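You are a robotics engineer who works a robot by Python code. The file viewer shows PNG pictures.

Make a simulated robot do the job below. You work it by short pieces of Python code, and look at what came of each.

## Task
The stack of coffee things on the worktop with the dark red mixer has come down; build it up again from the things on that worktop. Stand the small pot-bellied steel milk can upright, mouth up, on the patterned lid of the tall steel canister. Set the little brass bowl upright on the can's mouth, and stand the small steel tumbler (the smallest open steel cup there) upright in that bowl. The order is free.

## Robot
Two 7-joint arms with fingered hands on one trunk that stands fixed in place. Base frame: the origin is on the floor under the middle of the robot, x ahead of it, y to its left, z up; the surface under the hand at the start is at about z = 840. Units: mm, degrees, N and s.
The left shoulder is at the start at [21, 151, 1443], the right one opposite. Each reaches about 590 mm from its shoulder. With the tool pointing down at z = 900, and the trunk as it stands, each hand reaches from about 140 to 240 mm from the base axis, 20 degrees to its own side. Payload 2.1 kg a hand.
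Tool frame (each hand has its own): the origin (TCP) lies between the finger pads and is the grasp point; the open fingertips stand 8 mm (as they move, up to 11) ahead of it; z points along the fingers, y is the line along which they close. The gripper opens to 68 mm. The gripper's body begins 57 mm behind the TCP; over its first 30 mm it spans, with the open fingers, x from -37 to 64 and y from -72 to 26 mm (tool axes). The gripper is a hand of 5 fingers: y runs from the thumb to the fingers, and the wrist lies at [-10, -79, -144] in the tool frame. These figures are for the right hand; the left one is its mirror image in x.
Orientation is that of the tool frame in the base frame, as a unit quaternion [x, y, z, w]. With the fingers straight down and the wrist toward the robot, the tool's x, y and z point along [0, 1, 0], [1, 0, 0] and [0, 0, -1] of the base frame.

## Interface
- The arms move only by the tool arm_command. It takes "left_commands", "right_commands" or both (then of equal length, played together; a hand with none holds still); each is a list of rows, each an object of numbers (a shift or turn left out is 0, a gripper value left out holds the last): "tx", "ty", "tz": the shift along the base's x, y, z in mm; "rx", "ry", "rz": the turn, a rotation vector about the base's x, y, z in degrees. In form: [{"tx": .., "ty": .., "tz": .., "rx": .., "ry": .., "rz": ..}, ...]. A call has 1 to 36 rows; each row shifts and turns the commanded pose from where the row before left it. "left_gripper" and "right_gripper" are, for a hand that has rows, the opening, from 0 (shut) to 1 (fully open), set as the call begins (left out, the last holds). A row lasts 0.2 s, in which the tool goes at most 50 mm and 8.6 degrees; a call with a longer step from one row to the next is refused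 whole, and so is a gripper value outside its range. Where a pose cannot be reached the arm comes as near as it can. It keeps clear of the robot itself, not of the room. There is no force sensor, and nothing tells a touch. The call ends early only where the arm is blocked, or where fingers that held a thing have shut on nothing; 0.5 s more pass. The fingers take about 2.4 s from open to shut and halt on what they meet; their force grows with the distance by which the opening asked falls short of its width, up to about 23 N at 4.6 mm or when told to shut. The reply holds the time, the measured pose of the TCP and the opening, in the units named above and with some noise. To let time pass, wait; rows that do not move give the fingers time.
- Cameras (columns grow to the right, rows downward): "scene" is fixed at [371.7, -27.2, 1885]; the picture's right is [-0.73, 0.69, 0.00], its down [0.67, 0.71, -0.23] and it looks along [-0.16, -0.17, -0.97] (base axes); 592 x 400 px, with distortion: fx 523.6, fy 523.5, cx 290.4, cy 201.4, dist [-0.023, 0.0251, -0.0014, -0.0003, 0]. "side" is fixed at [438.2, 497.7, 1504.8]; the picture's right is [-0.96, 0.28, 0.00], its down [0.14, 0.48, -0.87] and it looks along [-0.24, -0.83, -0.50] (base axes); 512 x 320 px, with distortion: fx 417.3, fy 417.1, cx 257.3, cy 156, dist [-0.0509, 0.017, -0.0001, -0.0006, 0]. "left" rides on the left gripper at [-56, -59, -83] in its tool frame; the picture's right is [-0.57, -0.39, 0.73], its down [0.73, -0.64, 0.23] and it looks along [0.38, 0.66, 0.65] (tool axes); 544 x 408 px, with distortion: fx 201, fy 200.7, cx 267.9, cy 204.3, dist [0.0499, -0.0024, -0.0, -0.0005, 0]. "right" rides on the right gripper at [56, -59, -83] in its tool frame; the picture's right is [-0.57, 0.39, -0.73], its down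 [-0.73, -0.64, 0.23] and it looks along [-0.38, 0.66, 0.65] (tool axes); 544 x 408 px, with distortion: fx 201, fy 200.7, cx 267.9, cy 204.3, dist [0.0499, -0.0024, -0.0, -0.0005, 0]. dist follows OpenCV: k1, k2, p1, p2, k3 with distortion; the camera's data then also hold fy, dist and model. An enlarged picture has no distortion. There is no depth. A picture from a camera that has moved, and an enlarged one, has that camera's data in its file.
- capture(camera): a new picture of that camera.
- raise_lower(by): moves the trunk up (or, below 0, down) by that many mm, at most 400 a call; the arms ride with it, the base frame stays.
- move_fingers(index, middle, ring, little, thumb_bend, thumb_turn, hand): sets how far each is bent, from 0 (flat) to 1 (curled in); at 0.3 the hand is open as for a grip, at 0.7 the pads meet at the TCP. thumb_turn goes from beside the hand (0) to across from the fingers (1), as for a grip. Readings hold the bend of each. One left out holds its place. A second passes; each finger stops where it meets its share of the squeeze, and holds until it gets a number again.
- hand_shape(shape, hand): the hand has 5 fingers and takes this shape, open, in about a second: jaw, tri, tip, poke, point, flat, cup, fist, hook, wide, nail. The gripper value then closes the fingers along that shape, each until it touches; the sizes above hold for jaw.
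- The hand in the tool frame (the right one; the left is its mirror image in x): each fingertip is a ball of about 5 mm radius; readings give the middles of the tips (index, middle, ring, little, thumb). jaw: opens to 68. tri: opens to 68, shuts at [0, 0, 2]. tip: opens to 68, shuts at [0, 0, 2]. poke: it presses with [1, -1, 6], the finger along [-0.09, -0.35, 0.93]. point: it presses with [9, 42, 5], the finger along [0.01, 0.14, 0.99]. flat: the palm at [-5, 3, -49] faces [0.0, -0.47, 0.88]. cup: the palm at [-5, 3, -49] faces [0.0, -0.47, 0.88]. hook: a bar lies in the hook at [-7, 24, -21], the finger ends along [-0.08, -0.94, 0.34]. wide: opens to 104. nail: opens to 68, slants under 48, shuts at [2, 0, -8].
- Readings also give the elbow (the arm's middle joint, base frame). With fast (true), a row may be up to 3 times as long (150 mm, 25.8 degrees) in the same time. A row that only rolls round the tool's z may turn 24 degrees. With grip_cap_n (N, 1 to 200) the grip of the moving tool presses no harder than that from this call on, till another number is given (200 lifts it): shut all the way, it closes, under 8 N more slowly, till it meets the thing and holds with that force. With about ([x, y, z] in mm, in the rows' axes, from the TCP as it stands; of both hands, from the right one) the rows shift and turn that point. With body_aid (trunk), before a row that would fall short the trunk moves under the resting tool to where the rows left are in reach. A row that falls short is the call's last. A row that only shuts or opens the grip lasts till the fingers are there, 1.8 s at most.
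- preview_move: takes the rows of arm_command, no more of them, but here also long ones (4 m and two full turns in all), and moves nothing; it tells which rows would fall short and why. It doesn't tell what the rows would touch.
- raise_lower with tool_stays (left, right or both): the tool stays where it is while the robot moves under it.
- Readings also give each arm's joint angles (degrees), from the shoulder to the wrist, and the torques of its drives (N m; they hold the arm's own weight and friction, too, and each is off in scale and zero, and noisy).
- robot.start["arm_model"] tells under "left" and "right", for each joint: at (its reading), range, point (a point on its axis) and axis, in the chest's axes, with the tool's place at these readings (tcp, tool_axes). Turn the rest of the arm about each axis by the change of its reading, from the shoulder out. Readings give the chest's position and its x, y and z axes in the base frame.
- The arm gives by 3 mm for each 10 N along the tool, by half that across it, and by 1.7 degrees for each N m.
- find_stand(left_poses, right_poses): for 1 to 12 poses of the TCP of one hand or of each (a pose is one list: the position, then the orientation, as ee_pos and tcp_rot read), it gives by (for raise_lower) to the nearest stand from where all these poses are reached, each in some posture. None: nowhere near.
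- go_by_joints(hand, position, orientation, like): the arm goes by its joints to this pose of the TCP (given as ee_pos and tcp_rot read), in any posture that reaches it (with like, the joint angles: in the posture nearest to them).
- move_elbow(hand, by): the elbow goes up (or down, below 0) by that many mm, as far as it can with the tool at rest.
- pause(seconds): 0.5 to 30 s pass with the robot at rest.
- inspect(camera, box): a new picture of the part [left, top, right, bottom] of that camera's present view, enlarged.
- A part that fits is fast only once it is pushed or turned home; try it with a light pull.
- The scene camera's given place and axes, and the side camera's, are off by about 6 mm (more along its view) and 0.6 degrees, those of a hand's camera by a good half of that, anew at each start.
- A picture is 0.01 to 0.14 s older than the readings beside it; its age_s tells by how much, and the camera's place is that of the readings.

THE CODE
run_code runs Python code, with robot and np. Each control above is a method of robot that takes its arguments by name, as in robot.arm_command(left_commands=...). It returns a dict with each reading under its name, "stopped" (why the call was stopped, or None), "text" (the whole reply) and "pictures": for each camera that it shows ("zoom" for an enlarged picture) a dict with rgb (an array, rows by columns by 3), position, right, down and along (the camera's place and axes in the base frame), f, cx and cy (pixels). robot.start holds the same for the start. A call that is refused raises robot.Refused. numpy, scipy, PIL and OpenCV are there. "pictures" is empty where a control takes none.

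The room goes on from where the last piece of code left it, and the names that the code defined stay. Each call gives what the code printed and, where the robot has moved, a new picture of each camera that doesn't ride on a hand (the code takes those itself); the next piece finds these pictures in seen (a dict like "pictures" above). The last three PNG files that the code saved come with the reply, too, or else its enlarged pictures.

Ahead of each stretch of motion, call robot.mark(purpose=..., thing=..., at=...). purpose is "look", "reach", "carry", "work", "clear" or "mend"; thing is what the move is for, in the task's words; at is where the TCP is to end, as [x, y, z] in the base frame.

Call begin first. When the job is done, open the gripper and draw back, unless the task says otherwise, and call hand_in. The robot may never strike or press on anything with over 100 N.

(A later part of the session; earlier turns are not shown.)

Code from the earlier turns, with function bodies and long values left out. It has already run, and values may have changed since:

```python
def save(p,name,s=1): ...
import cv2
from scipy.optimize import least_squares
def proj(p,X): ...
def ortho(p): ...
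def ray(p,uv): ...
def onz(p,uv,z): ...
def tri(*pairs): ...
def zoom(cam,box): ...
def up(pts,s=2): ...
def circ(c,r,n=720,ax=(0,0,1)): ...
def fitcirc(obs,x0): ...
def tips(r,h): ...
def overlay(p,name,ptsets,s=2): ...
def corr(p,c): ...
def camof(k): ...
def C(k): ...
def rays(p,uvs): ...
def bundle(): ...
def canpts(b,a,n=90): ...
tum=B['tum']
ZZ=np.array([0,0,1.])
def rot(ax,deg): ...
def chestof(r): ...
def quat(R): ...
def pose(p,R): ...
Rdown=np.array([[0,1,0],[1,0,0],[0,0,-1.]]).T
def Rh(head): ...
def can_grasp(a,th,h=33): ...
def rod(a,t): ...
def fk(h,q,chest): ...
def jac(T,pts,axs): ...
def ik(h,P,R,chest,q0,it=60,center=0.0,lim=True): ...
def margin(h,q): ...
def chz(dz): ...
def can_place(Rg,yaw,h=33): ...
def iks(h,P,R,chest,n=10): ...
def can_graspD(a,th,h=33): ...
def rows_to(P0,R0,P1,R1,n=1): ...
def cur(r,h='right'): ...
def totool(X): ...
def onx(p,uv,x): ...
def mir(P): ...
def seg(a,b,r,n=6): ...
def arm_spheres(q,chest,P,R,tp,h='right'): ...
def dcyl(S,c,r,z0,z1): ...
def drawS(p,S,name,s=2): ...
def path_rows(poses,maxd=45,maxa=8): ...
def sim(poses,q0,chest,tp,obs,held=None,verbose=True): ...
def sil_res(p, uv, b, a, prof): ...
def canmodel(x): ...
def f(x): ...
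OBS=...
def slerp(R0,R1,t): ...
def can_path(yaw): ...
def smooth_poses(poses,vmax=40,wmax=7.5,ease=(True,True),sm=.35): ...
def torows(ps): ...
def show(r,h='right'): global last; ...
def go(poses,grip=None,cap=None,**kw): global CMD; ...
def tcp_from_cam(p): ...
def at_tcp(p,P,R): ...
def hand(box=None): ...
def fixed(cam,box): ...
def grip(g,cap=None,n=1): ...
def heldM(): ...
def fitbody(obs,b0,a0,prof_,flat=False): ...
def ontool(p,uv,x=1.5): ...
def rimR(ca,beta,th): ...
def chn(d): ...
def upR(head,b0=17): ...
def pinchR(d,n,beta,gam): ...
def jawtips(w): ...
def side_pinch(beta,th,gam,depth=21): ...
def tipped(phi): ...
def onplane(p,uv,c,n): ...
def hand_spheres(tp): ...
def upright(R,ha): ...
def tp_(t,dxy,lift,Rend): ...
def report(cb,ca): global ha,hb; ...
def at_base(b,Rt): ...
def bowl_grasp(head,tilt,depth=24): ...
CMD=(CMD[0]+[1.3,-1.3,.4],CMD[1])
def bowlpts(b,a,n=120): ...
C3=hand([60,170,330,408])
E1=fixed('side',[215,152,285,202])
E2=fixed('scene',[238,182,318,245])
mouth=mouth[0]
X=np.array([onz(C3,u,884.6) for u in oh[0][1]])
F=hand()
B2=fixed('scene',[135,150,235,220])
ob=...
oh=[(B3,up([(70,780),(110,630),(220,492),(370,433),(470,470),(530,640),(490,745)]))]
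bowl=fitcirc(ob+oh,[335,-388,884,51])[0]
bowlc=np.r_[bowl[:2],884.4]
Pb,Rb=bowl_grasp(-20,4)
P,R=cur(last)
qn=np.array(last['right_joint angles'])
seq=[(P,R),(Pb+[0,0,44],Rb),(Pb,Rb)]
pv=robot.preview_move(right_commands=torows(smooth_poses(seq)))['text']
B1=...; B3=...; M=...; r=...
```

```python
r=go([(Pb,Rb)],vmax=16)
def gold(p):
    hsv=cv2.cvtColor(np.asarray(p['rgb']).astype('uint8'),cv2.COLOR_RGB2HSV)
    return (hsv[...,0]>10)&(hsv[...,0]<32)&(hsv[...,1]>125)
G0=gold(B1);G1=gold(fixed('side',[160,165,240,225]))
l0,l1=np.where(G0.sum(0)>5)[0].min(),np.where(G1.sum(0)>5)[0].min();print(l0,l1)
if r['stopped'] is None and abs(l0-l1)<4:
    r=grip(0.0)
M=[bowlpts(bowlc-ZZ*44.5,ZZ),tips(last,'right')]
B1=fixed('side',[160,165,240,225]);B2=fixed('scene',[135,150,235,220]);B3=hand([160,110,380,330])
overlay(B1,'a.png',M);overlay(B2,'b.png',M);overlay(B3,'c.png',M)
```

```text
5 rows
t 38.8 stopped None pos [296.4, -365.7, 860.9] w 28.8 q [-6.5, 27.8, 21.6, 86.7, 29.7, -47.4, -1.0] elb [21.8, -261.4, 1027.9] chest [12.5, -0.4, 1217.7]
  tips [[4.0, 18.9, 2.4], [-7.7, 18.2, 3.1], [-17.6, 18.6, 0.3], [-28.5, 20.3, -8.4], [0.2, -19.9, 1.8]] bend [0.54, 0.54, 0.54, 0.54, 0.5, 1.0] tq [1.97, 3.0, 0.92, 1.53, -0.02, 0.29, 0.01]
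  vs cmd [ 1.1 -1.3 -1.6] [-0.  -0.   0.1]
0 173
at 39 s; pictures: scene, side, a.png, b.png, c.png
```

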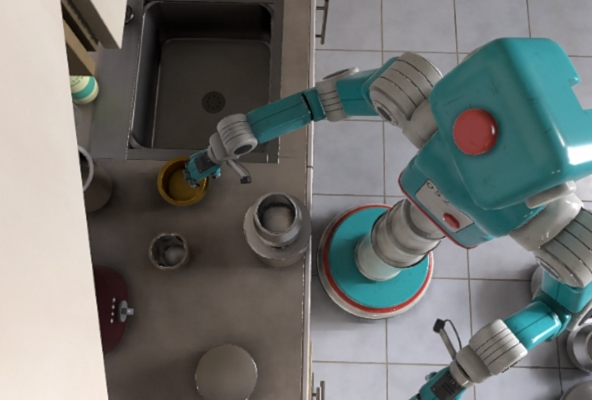

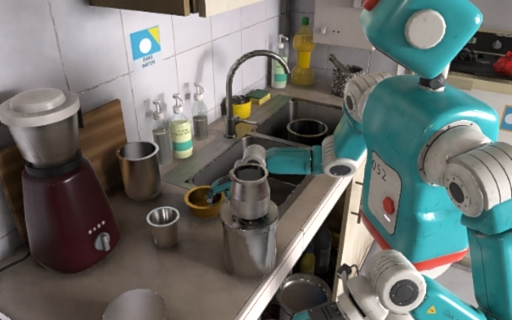

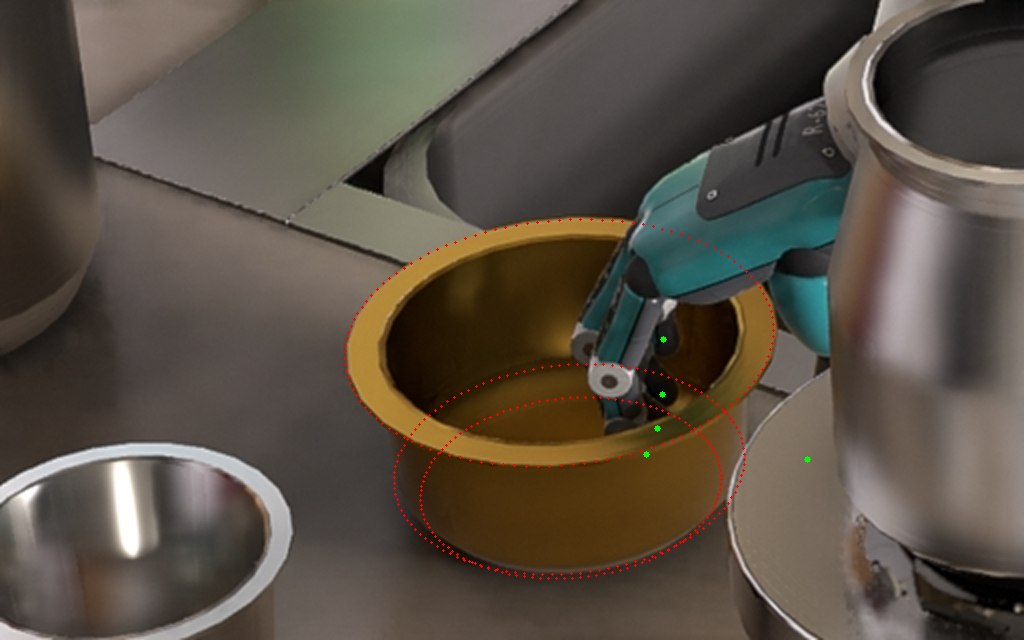

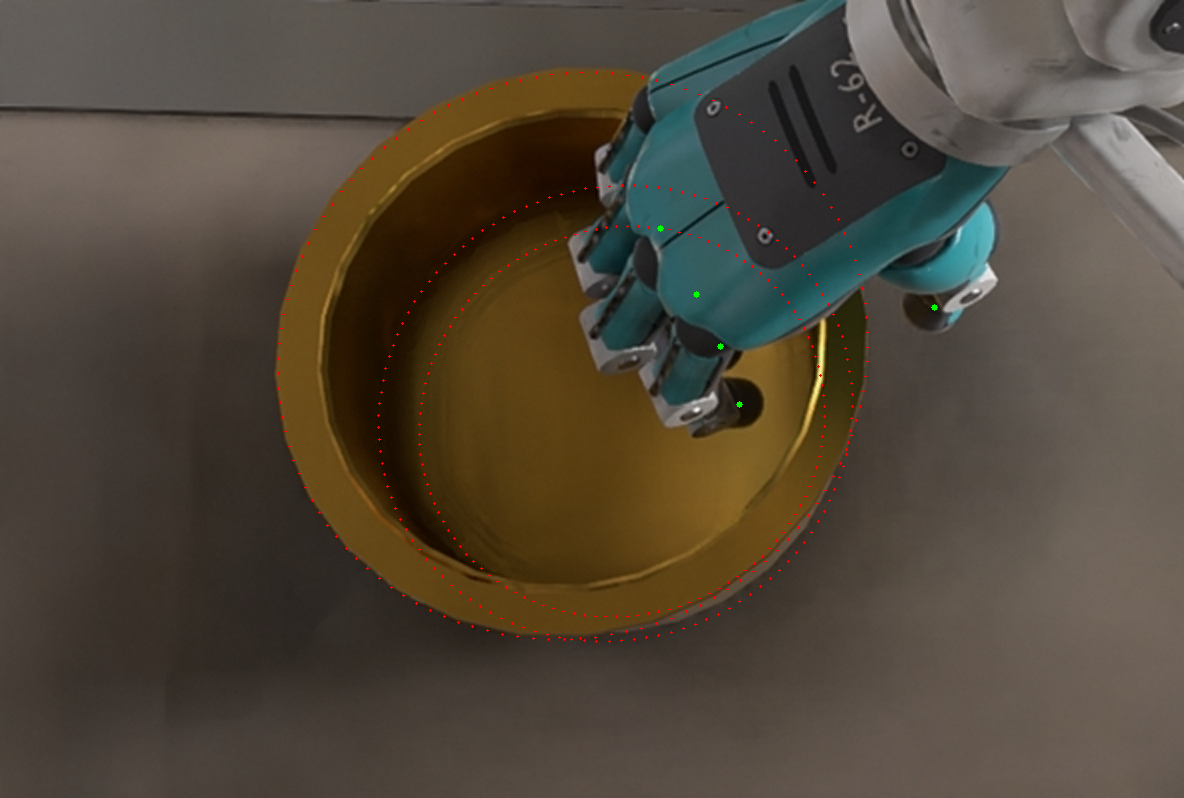

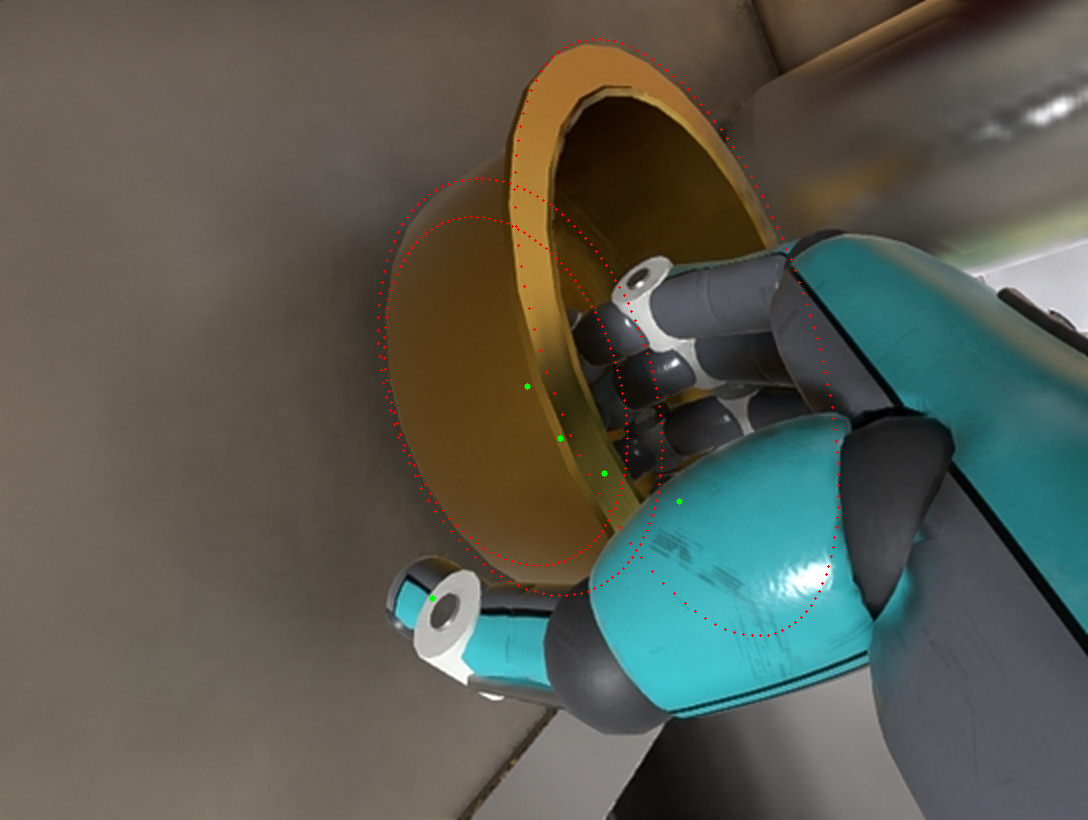

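```python
P,R=cur(last);hb,ha=R.T@(bowlc-ZZ*44.5-P),R.T@ZZ
def heldM():
    P,R=cur(last);return [bowlpts(P+R@hb,R@ha),circ(mouth[:3],36.2,90),tips(last,'right')]
r=grip(0.0)
B0=hand([160,110,380,330])
robot.mark(purpose='carry',thing='little brass bowl',at=[229.,-203.,1095.])
if r['stopped'] is None: r=go([(CMD[0]+[0,0,22],CMD[1])],vmax=10)
B1=fixed('side',[160,160,240,220]);B2=fixed('scene',[135,145,235,215]);B3=hand([160,110,380,330])
overlay(B1,'a.png',heldM());overlay(B2,'b.png',heldM());overlay(B3,'c.png',heldM())
```

```text
t 40.5 stopped None pos [296.6, -365.5, 861.4] w 0.0 q [-6.6, 27.8, 21.7, 86.9, 29.7, -47.3, -1.1] elb [21.8, -261.4, 1027.9] chest [12.6, -0.2, 1217.7]
  tips [[3.8, 4.1, 2.6], [-7.3, 1.3, 0.8], [-19.8, -1.8, -0.2], [-27.9, 2.7, -8.8], [1.4, -2.4, 0.9]] bend [0.68, 0.72, 0.72, 0.71, 0.7, 1.0] tq [0.91, 3.15, 1.13, 1.41, 0.0, 0.02, 0.06]
  vs cmd [ 1.3 -1.1 -1.1] [-0.2  0.   0.1]
5 rows
t 41.8 stopped None pos [294.8, -364.7, 883.8] w 0.0 q [-7.9, 29.0, 23.4, 92.9, 29.8, -52.7, 1.2] elb [20.5, -267.3, 1030.6] chest [12.6, -0.6, 1217.7]
  tips [[3.8, 4.1, 2.6], [-6.3, 0.2, 1.9], [-18.3, -4.9, -0.6], [-27.8, 1.0, -9.5], [3.2, -2.4, 0.9]] bend [0.68, 0.72, 0.73, 0.72, 0.7, 0.99] tq [1.6, 3.95, 1.4, 1.98, 0.04, 0.35, 0.03]
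  vs cmd [-0.5 -0.3 -0.7] [-0.1  0.1  0.1]
at 42 s; pictures: scene, side, a.png, b.png, c.png
```

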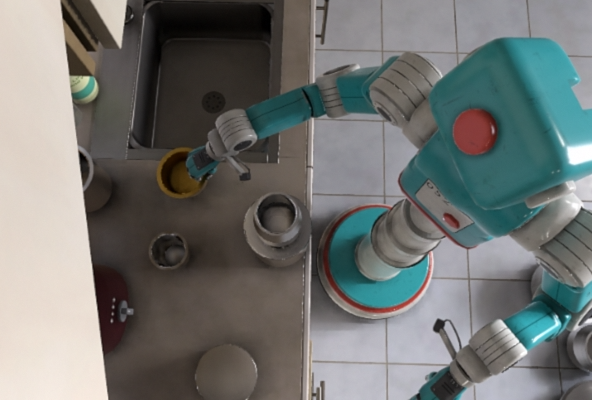

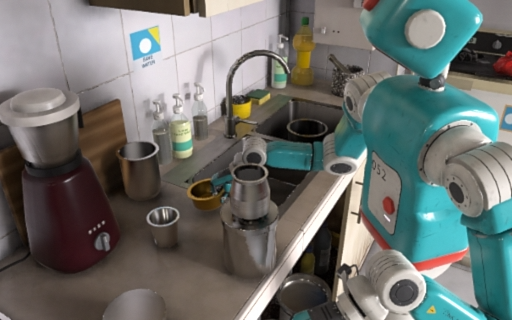

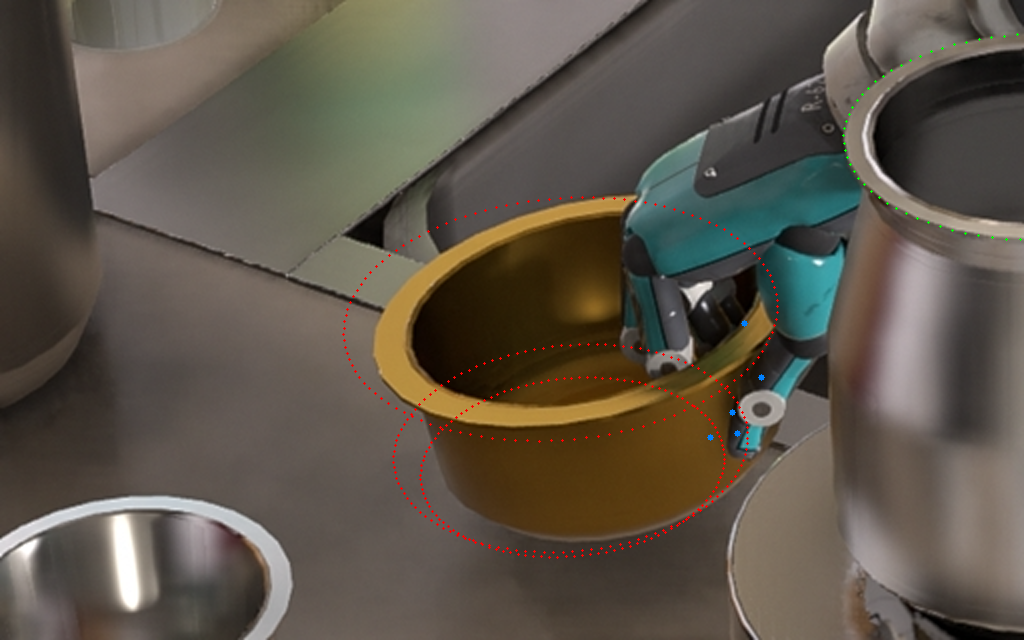

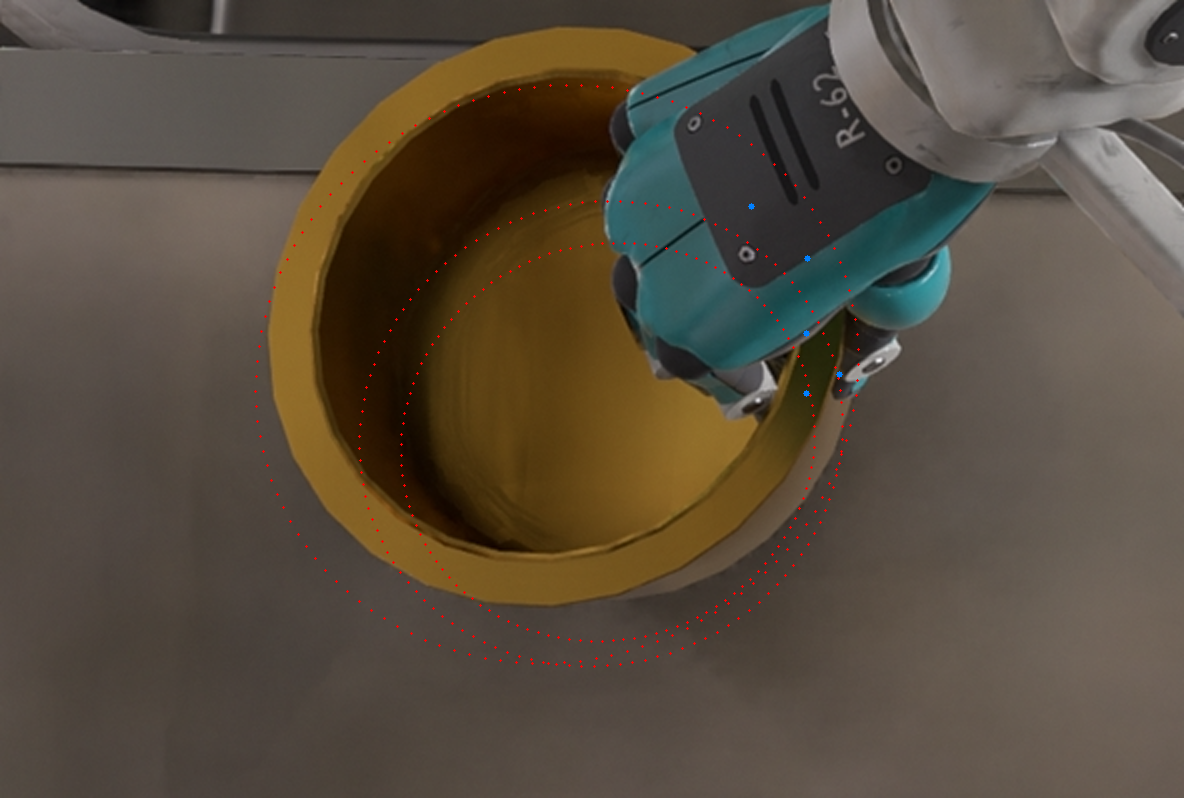

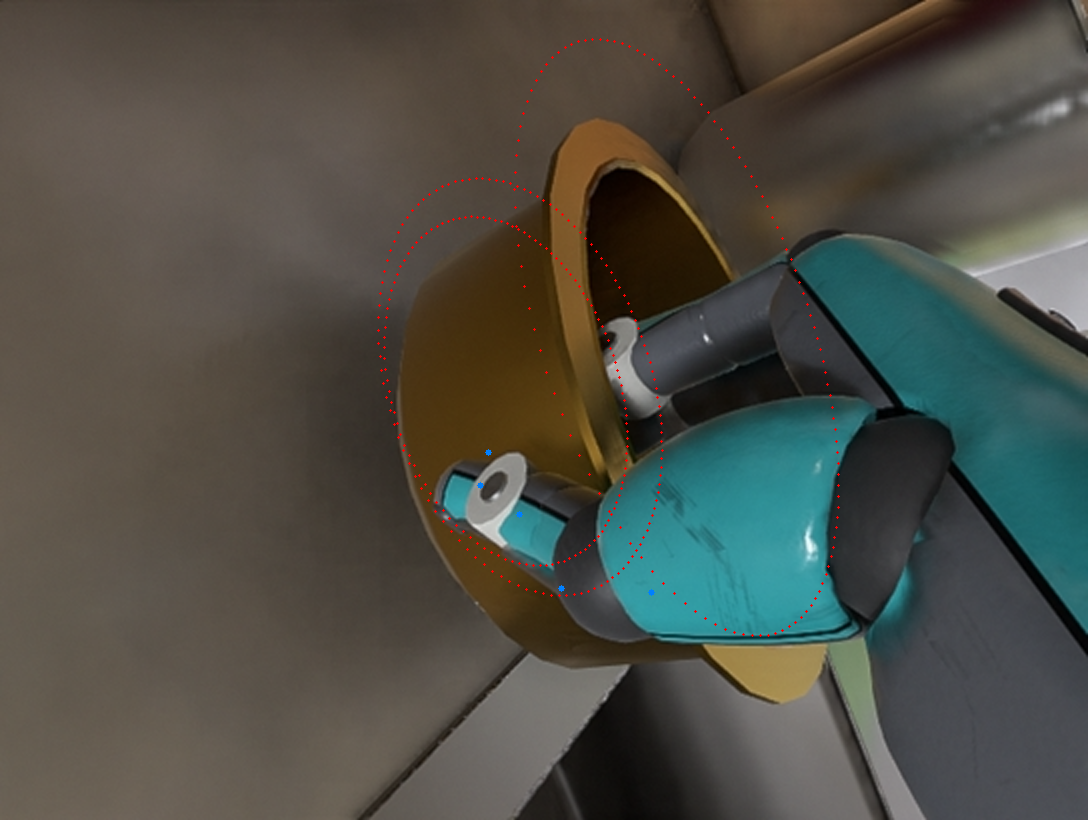

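```python
def fitrim(obs,c0,a0,rad):
    a0=np.array(a0,float);e1=np.cross(a0,[1,0,0]);e1/=np.linalg.norm(e1);e2=np.cross(a0,e1)
    def un(x): a=a0+e1*x[3]/57+e2*x[4]/57;return x[:3],a/np.linalg.norm(a)
    def f(x):
        c,a=un(x);out=[]
        for p,uv in obs:
            H=proj(p,circ(c,rad,360,a)).astype('float32');sc=((c-p['position'])@p['along'])/p['f']
            out+=[-cv2.pointPolygonTest(H,(float(u),float(v)),True)*sc for u,v in uv]
        return np.array(out)
    s=least_squares(f,[*c0,0,0],jac=lambda x:np.array([(f(x+.05*e)-f(x-.05*e))/.1 for e in np.eye(5)]).T,loss='soft_l1',f_scale=.6)
    print('res',s.fun.round(1));return un(s.x)
P,R=cur(last)
o1=(B1,up([(373,352),(420,270),(530,212),(610,196),(420,408),(520,426),(630,410),(730,367),(772,325)]))
o2=(B2,up([(268,340),(315,180),(440,64),(590,27),(300,460),(420,581),(540,605),(680,572),(790,470),(842,340)]))
c,a=fitrim([o1,o2],P+R@(hb+ha*44.5),R@ha,51.8);report(c-a*44.2,a)
qn=np.array(last['right_joint angles']);held=bowlpts(hb,ha,36)
Ru=upright(R,ha);h0=np.degrees(np.arctan2(Ru[1,1],Ru[0,1]));print(h0);b0=P+R@hb;mc=mouth[:3].copy()
OBS['can']=(mc,41,978,mc[2])
for hd in [45,60,75]:
    R2=rot(ZZ,hd-h0)@Ru
    seq=[(P,R),at_base([345,-365,980],rot(ZZ,(hd-h0)*.3)@Ru),at_base([345,-310,1095],rot(ZZ,(hd-h0)*.65)@Ru),at_base([315,-240,1103],rot(ZZ,(hd-h0)*.9)@Ru),at_base(mc+[0,0,16],R2),at_base(mc,R2),at_base(mc+[0,0,55],R2)]
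    print(hd,robot.preview_move(right_commands=path_rows(seq,200,12))['text'].split('\n')[0])
    sim(seq,qn,chn(0),last['right_fingertips'],{k:OBS[k] for k in('canister','tum','can')},held)
```

```text
res [-0.1 -0.3  0.1 -0.  -0.1 -0.2 -0.   0.5 -0.4  0.4  0.2 -0.2 -0.  -0.4  0.  -0.2  0.5  0.  -0.2]
base [ 318.34 -393.02  858.36] axis [ 0.12 -0.07  0.99] tilt 8.0 in tool [-18.57  29.93  27.62] [-0.02  0.21 -0.98]
   18.6 38.0   18.7 36.7   20.4 39.9   30.6 36.9   18.9 43.3
-19.695408790185702
45 right hand would fall short: row 7, 8, 9 (row 7: joint 4 at its end (1 is at the shoulder); short by 8.0 mm and 1.0 degrees; another posture of the arm reaches the last pose; with body_aid the robot looks for a place from which the rows are in reach)
0 [-11.  43.  31. 110.  53. -63.  -8.] err 0.0 elb [  14. -307. 1065.] {'canister': (36.3, 0.12, array([ 59., -65., -89.]))}
1 [ -2.  61.  37. 114.  82. -80. -13.] err 0.0 elb [  42. -347. 1124.] {}
2 [ -3.  60.  37. 125.  92. -84. -15.] err 0.0 elb [  41. -345. 1119.] {'can': (30.3, 1.0, array([18., 30., 27.]))}
3 [ -9.  51.  42. 144.  92. -86.  -8.] err 4.2 elb [  23. -330. 1093.] {'can': (16.0, 1.0, array([-19.,  -6.,  20.]))}
4 [-12.  48.  41. 144.  89. -86. -12.] err 5.0 elb [  14. -321. 1082.] {'can': (0.0, 1.0, array([-19.,  -6.,  20.]))}
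5 [ -1.  61.  43. 143. 100. -87.  -1.] err 0.0 elb [  42. -348. 1125.] {'can': (13.8, 0.25, array([-19.,  -6.,  20.]))}
60 every row is in reach
0 [-13.  45.  32. 107.  60. -62. -14.] err 0.0 elb [  13. -313. 1072.] {'canister': (37.4, 0.12, array([ 59., -65., -89.]))}
1 [ -2.  65.  35. 106.  92. -79. -27.] err 0.0 elb [  44. -353. 1136.] {}
2 [  0.  65.  32. 114. 104. -85. -33.] err 0.0 elb [  48. -352. 1136.] {'can': (30.3, 1.0, array([18., 36., 28.]))}
3 [ -7.  56.  38. 134. 104. -87. -26.] err 0.0 elb [  31. -339. 1107.] {'can': (16.0, 1.0, array([-19.,  -6.,  20.]))}
4 [-10.  53.  37. 134. 101. -86. -29.] err 0.0 elb [  24. -333. 1097.] {'can': (0.0, 1.0, array([-19.,  -6.,  20.]))}
5 [ -1.  64.  39. 132. 111. -87. -21.] err 0.0 elb [  45. -352. 1136.] {'can': (13.8, 0.25, array([-19.,  -6.,  20.]))}
75 every row is in reach
0 [-13.  47.  32. 104.  66. -61. -21.] err 0.0 elb [  13. -318. 1078.] {'canister': (38.5, 0.12, array([ 59., -65., -89.]))}
1 [  3.  69.  28.  96. 102. -81. -41.] err 0.0 elb [  52. -357. 1151.] {}
2 [ 10.  72.  18. 101. 115. -87. -51.] err 0.0 elb [  61. -359. 1160.] {'can': (30.3, 1.0, array([13., 48., 31.]))}
3 [ -1.  63.  28. 122. 114. -89. -44.] err 0.0 elb [  47. -349. 1128.] {'can': (16.0, 1.0, array([-19.,  -6.,  20.]))}
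4 [ -3.  61.  28. 122. 111. -88. -46.] err 0.0 elb [  42. -345. 1119.] {'can': (0.0, 1.0, array([-19.,  -6.,  20.]))}
5 [  6.  71.  27. 120. 121. -88. -39.] err 0.0 elb [  56. -359. 1157.] {'can': (13.8, 0.25, array([-19.,  -6.,  20.]))}
at 42 s; pictures: scene, side
```

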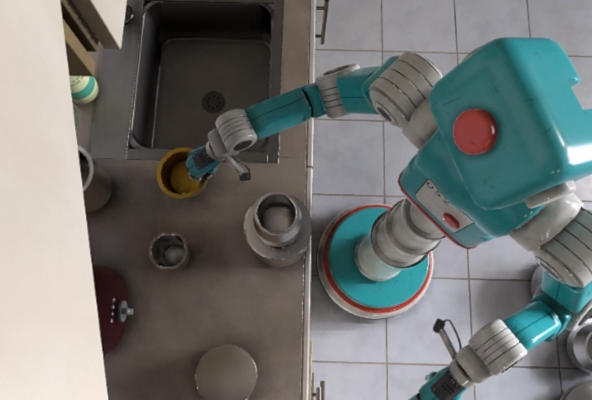

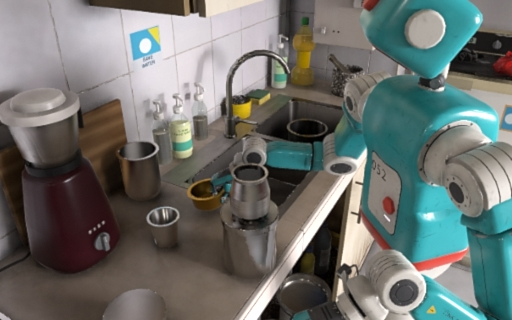

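```python
hd=62;R2=rot(ZZ,hd-h0)@Ru
seq=[at_base([345,-365,980],rot(ZZ,(hd-h0)*.3)@Ru),at_base([345,-310,1095],rot(ZZ,(hd-h0)*.65)@Ru),at_base([315,-240,1103],rot(ZZ,(hd-h0)*.9)@Ru),at_base(mc+[0,0,16],R2)]
robot.mark(purpose='carry',thing='little brass bowl',at=[float(x) for x in at_base(mc,R2)[0]])
r=go(seq,vmax=30,wmax=7.5)
SIB=[200,122,300,205];SCB=[225,165,330,260]
B1=fixed('side',SIB);B2=fixed('scene',SCB);B3=hand([160,110,380,330])
overlay(B1,'a.png',heldM());overlay(B2,'b.png',heldM());overlay(B3,'c.png',heldM())
```

```text
16 rows
t 45.4 stopped None pos [231.6, -201.7, 1107.2] w 0.0 q [-6.3, 56.0, 37.0, 133.3, 104.7, -87.9, -28.1] elb [34.0, -342.2, 1107.4] chest [12.5, -0.6, 1217.9]
  tips [[3.8, 4.1, 2.6], [-6.8, 1.0, 1.1], [-17.8, -2.2, 0.4], [-26.4, 1.5, -9.3], [0.4, -4.0, 1.8]] bend [0.68, 0.71, 0.72, 0.72, 0.7, 0.98] tq [2.08, 4.31, 1.44, 0.11, 0.19, 0.39, 0.0]
  vs cmd [-0.4 -3.  -2. ] [-0.2  0.3  0.3]
at 45 s; pictures: scene, side, a.png, b.png, c.png
```

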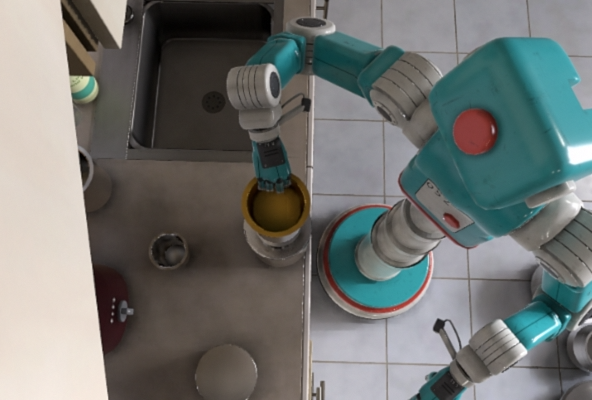

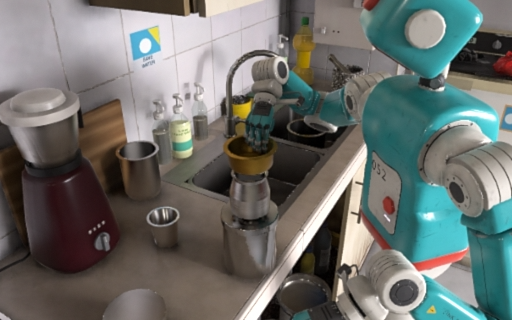

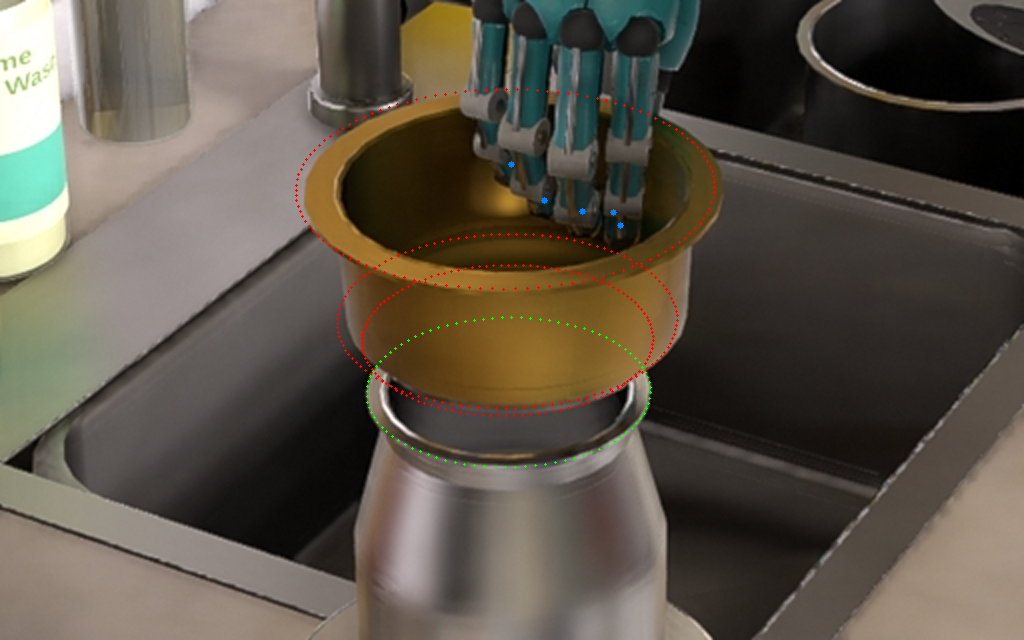

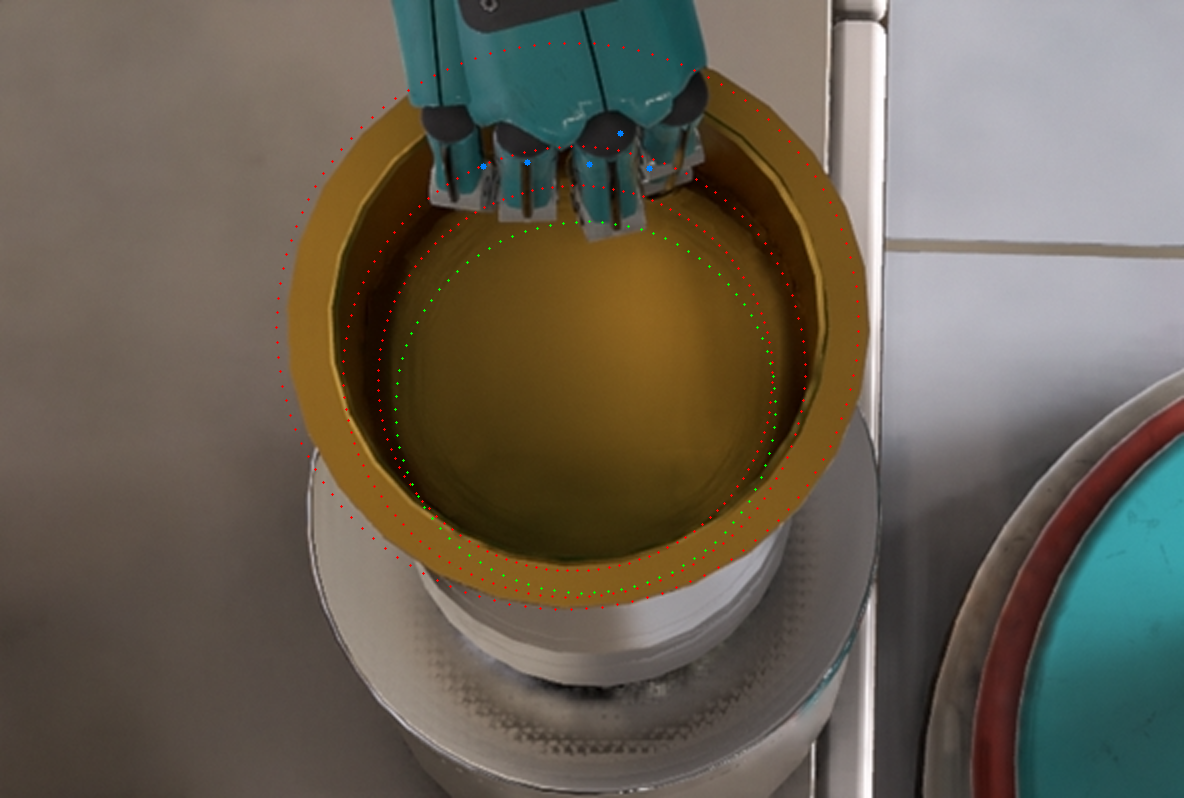

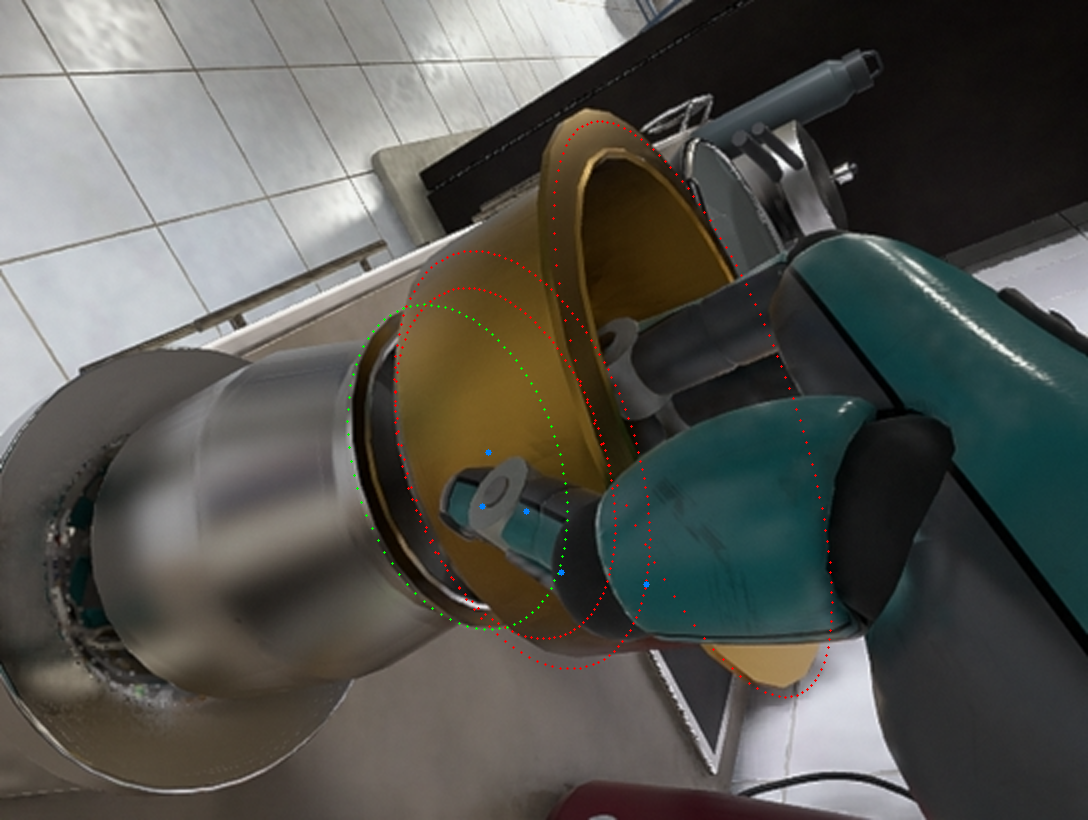

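```python
P,R=cur(last)
o1=(B1,up([(304,197),(335,140),(420,100),(325,240),(420,282),(520,291),(620,275),(700,232),(724,182),(690,130)]))
o2=(B2,up([(288,330),(325,185),(385,115),(318,450),(420,562),(570,608),(720,573),(830,465),(869,330),(830,175),(750,92)]))
c,a=fitrim([o1,o2],P+R@(hb+ha*44.2),R@ha,51.7);report(c-a*44.5,a)
o3=(B1,up([(345,310),(375,366),(430,396),(520,408),(600,396),(660,361),(688,300)]))
print('foot',sil_res(*o3,c-a*44.5,a,[(0,37),(6,43),(41.5,44.5)]).round(1))
save(B1,'a.png',2)
```

```text
res [-0.  -0.   0.   0.3 -0.2 -0.1  0.1  0.1  0.3  0.1  0.1  0.3 -0.2  0.  -0.1  0.   0.2 -0.1 -0.2  0.1 -0.1]
base [ 262.16 -178.96 1086.82] axis [0.02 0.01 1.  ] tilt 1.5 in tool [-15.83  29.59  27.2 ] [-0.04  0.22 -0.97]
   17.6 36.5   18.8 35.0   19.2 36.9   29.8 36.7   16.7 41.9
foot [ 0.2 -1.2 -1.6 -2.1 -1.2 -0.9 -0. ]
at 45 s; pictures: a.png
```

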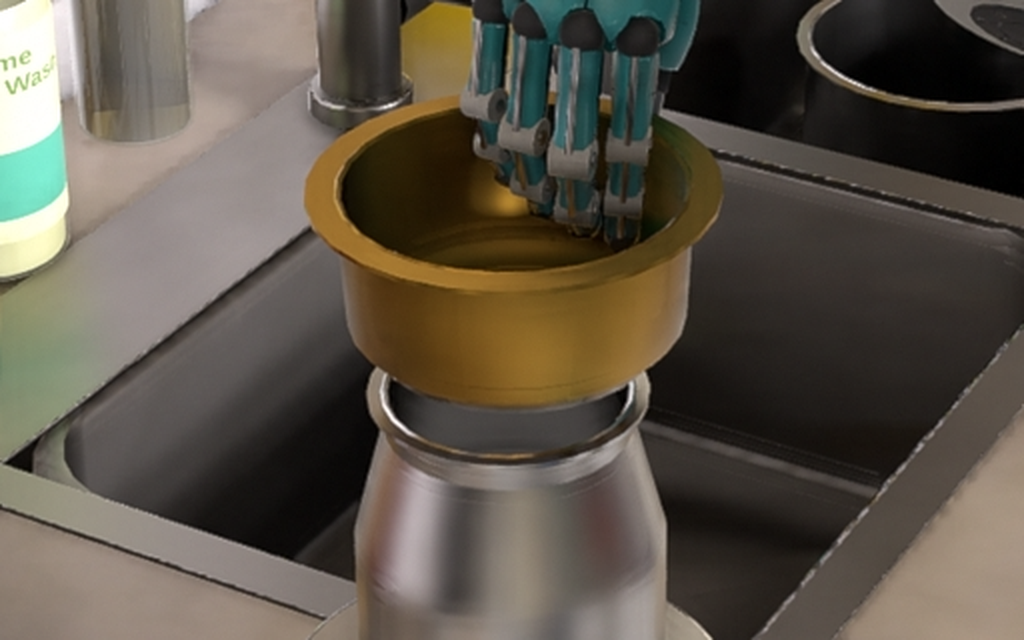

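```python
P,R=cur(last);CMD=(P,R)
R2=upright(R,ha)
r=go([at_base(mc+[0,0,5],R2),at_base(mc+[0,0,-.7],R2)],vmax=5)
B1=fixed('side',SIB);B2=fixed('scene',SCB);B4=hand([160,110,380,330])
P,R=cur(last);print(P+R@hb)
M=[circ(mc+[0,0,44.5],51.7,90),circ(mc,36.2,60)]
overlay(B1,'a.png',M);overlay(B2,'b.png',M);save(B4,'c.png',2)
```

```text
6 rows
t 47.0 stopped None pos [235.4, -197.1, 1092.4] w 0.0 q [-8.5, 52.4, 35.9, 133.7, 101.4, -86.4, -31.8] elb [24.9, -332.3, 1096.1] chest [11.7, -1.2, 1218.0]
  tips [[3.8, 4.1, 2.6], [-5.3, 1.0, 2.1], [-17.8, -2.2, 0.4], [-27.0, 1.9, -9.0], [0.4, -4.0, 1.8]] bend [0.68, 0.71, 0.73, 0.72, 0.7, 0.98] tq [1.18, 4.0, 0.66, 0.19, 0.03, 0.1, 0.02]
  vs cmd [1.  2.8 0.9] [ 0.2 -0.4 -0. ]
[ 266.58 -174.08 1073.32]
at 47 s; pictures: scene, side, a.png, b.png, c.png
```

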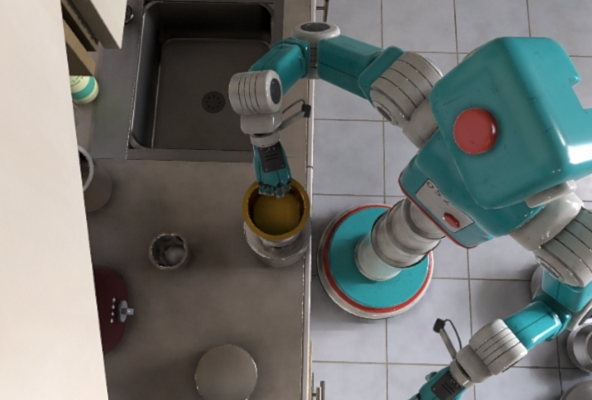

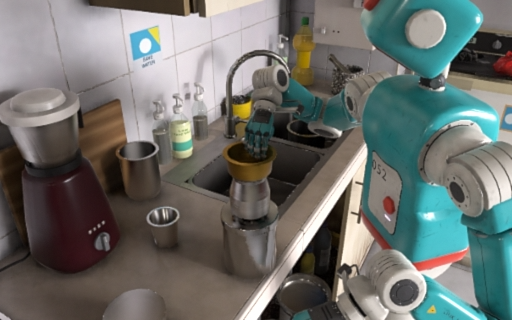

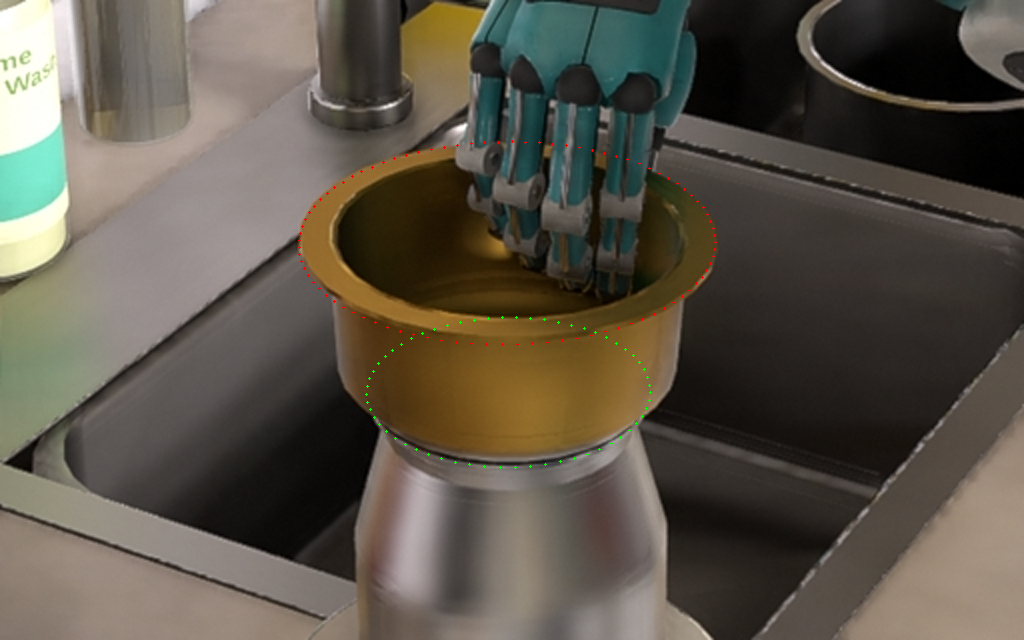

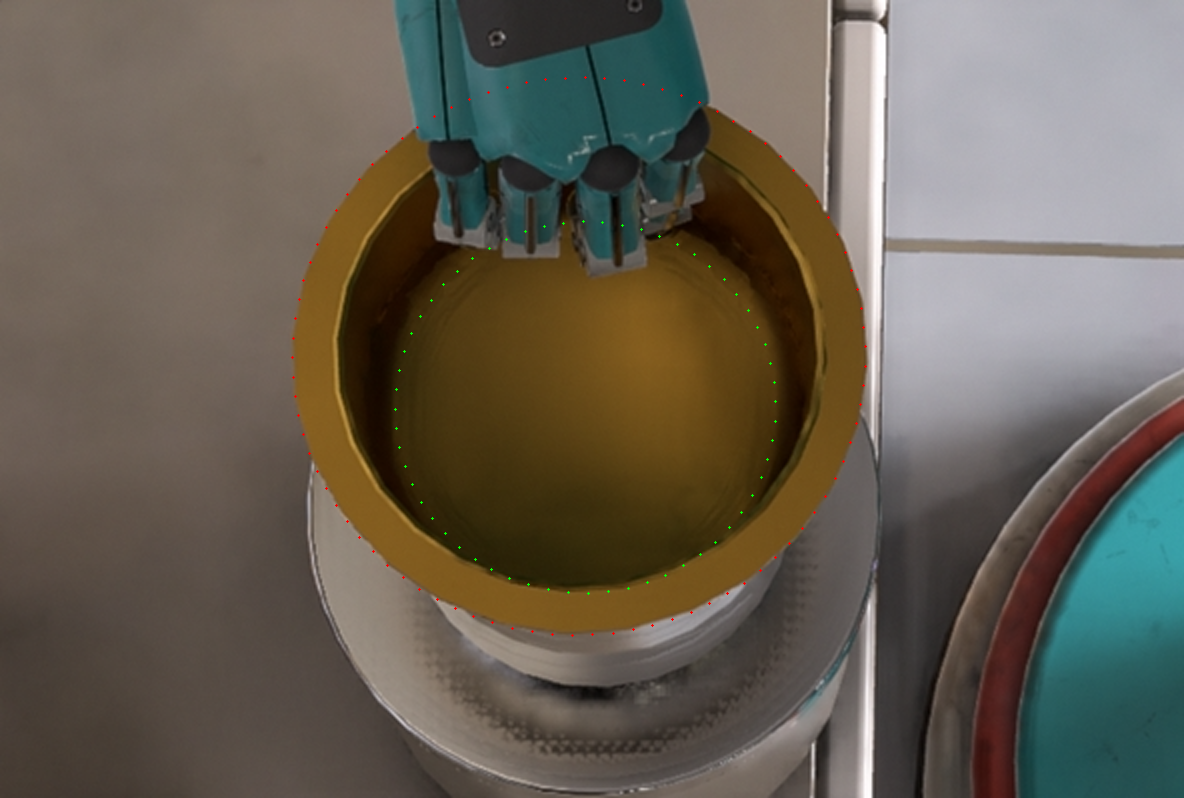

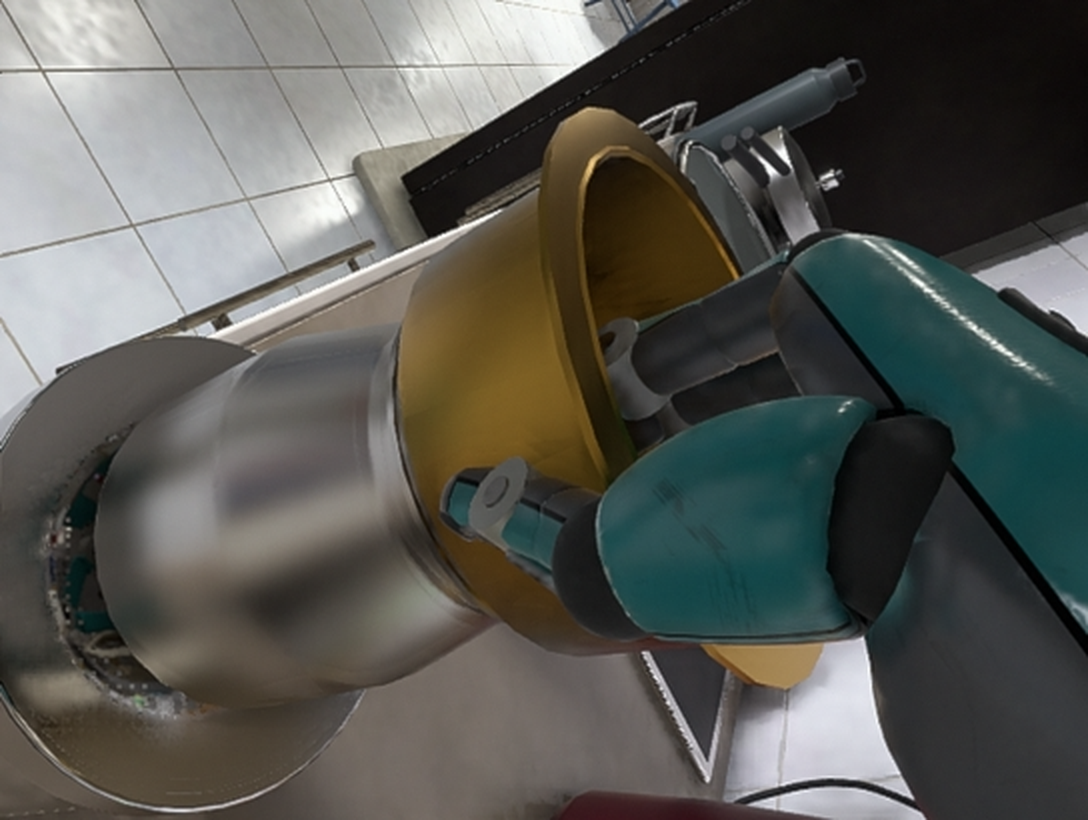

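```python
robot.mark(purpose='clear',thing='little brass bowl',at=[float(x) for x in CMD[0]+[0,0,55]])
r=grip(36/104)
B1=fixed('side',SIB);B2=fixed('scene',SCB);B4=hand([160,110,380,330])
overlay(B1,'a.png',M);overlay(B2,'b.png',M);save(B4,'c.png',2)
print([round(np.linalg.norm((t-mc)[:2]),1) for t in tips(last,'right')])
OBS['bowl']=(mc,52,mc[2],mc[2]+45)
tumc=tum[:3].copy()
def tum_grasp(head,tilt=9,depth=20):
    R=rot(ZZ,head)@rot([0,1,0],-tilt)@Rdown;n=rot(ZZ,head)@[1.,0,0]
    return tumc-ZZ*depth-n*26.5-R@[-12,0,2],R
Pt,Rt=tum_grasp(-8);print(Pt)
P,R=cur(last);qn=np.array(last['right_joint angles'])
seq=[(P,R),(P+[0,0,55],R),(np.array([345,-270,1140.]),slerp(R,Rt,.3)),(np.array([405,-290,1050.]),slerp(R,Rt,.7)),(Pt+[0,0,42],Rt),(Pt,Rt)]
sim(seq,qn,chn(0),jawtips(36),OBS)
print(robot.preview_move(right_commands=torows(smooth_poses(seq)))['text'])
```

```text
t 48.4 stopped None pos [235.2, -198.1, 1091.1] w 34.8 q [-8.6, 52.2, 35.8, 133.7, 101.2, -86.3, -31.9] elb [24.9, -332.3, 1096.1] chest [12.2, -1.0, 1218.0]
  tips [[4.8, 23.1, 2.7], [-7.8, 23.2, 3.5], [-18.6, 22.4, 0.0], [-28.0, 23.8, -7.9], [0.3, -23.3, 2.0]] bend [0.49, 0.49, 0.49, 0.49, 0.51, 1.0] tq [1.36, 3.67, 1.59, 0.47, 0.14, 0.24, 0.04]
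  vs cmd [ 0.8  1.8 -0.4] [ 0.2 -0.1 -0.1]
[np.float64(23.6), np.float64(13.0), np.float64(11.3), np.float64(15.9), np.float64(57.6)]
[ 416.91 -276.38  897.03]
0 [  1.  63.  36. 130. 111. -87. -24.] err 0.0 elb [  47. -351. 1132.] {'bowl': (-17.4, 0.25, array([-7., 23.,  5.])), 'can': (22.8, 0.25, array([  0., -23.,   3.]))}
1 [ 36.  75. -10.  98. 103. -71. -28.] err 0.0 elb [  83. -359. 1182.] {'bowl': (13.9, 0.22, array([ -0., -23.,   3.]))}
2 [ 36.  64. -23.  92.  69. -55.  -1.] err 0.0 elb [ 106. -341. 1142.] {'bowl': (23.3, 1.0, array([ 59., -65., -89.]))}
3 [ 27.  47. -27.  84.  30. -48.  30.] err 0.0 elb [ 115. -301. 1084.] {'canister': (33.3, 1.0, array([ 59., -65., -89.])), 'tum': (16.1, 1.0, array([  0., -23.,   3.])), 'bowl': (13.7, 1.0, array([  17., -107., -157.])), 'can': (25.0, 1.0, array([  17., -107., -157.]))}
4 [ 26.  42. -29.  74.  28. -39.  28.] err 0.0 elb [ 118. -287. 1071.] {'canister': (13.4, 1.0, array([ 59., -65., -89.])), 'tum': (-24.3, 1.0, array([-7., 23.,  5.])), 'bowl': (14.5, 0.33, array([  23.,  -99., -160.])), 'can': (24.6, 0.67, array([  18., -107., -157.]))}
every row is in reach
right fingertips at the last pose, as now bent (base frame): [[440.0, -275.0, 898.0], [438.0, -286.0, 898.0], [436.0, -297.0, 901.0], [434.0, -306.0, 909.0], [394.0, -273.0, 892.0]]
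at 48 s; pictures: scene, side, a.png, b.png, c.png
```

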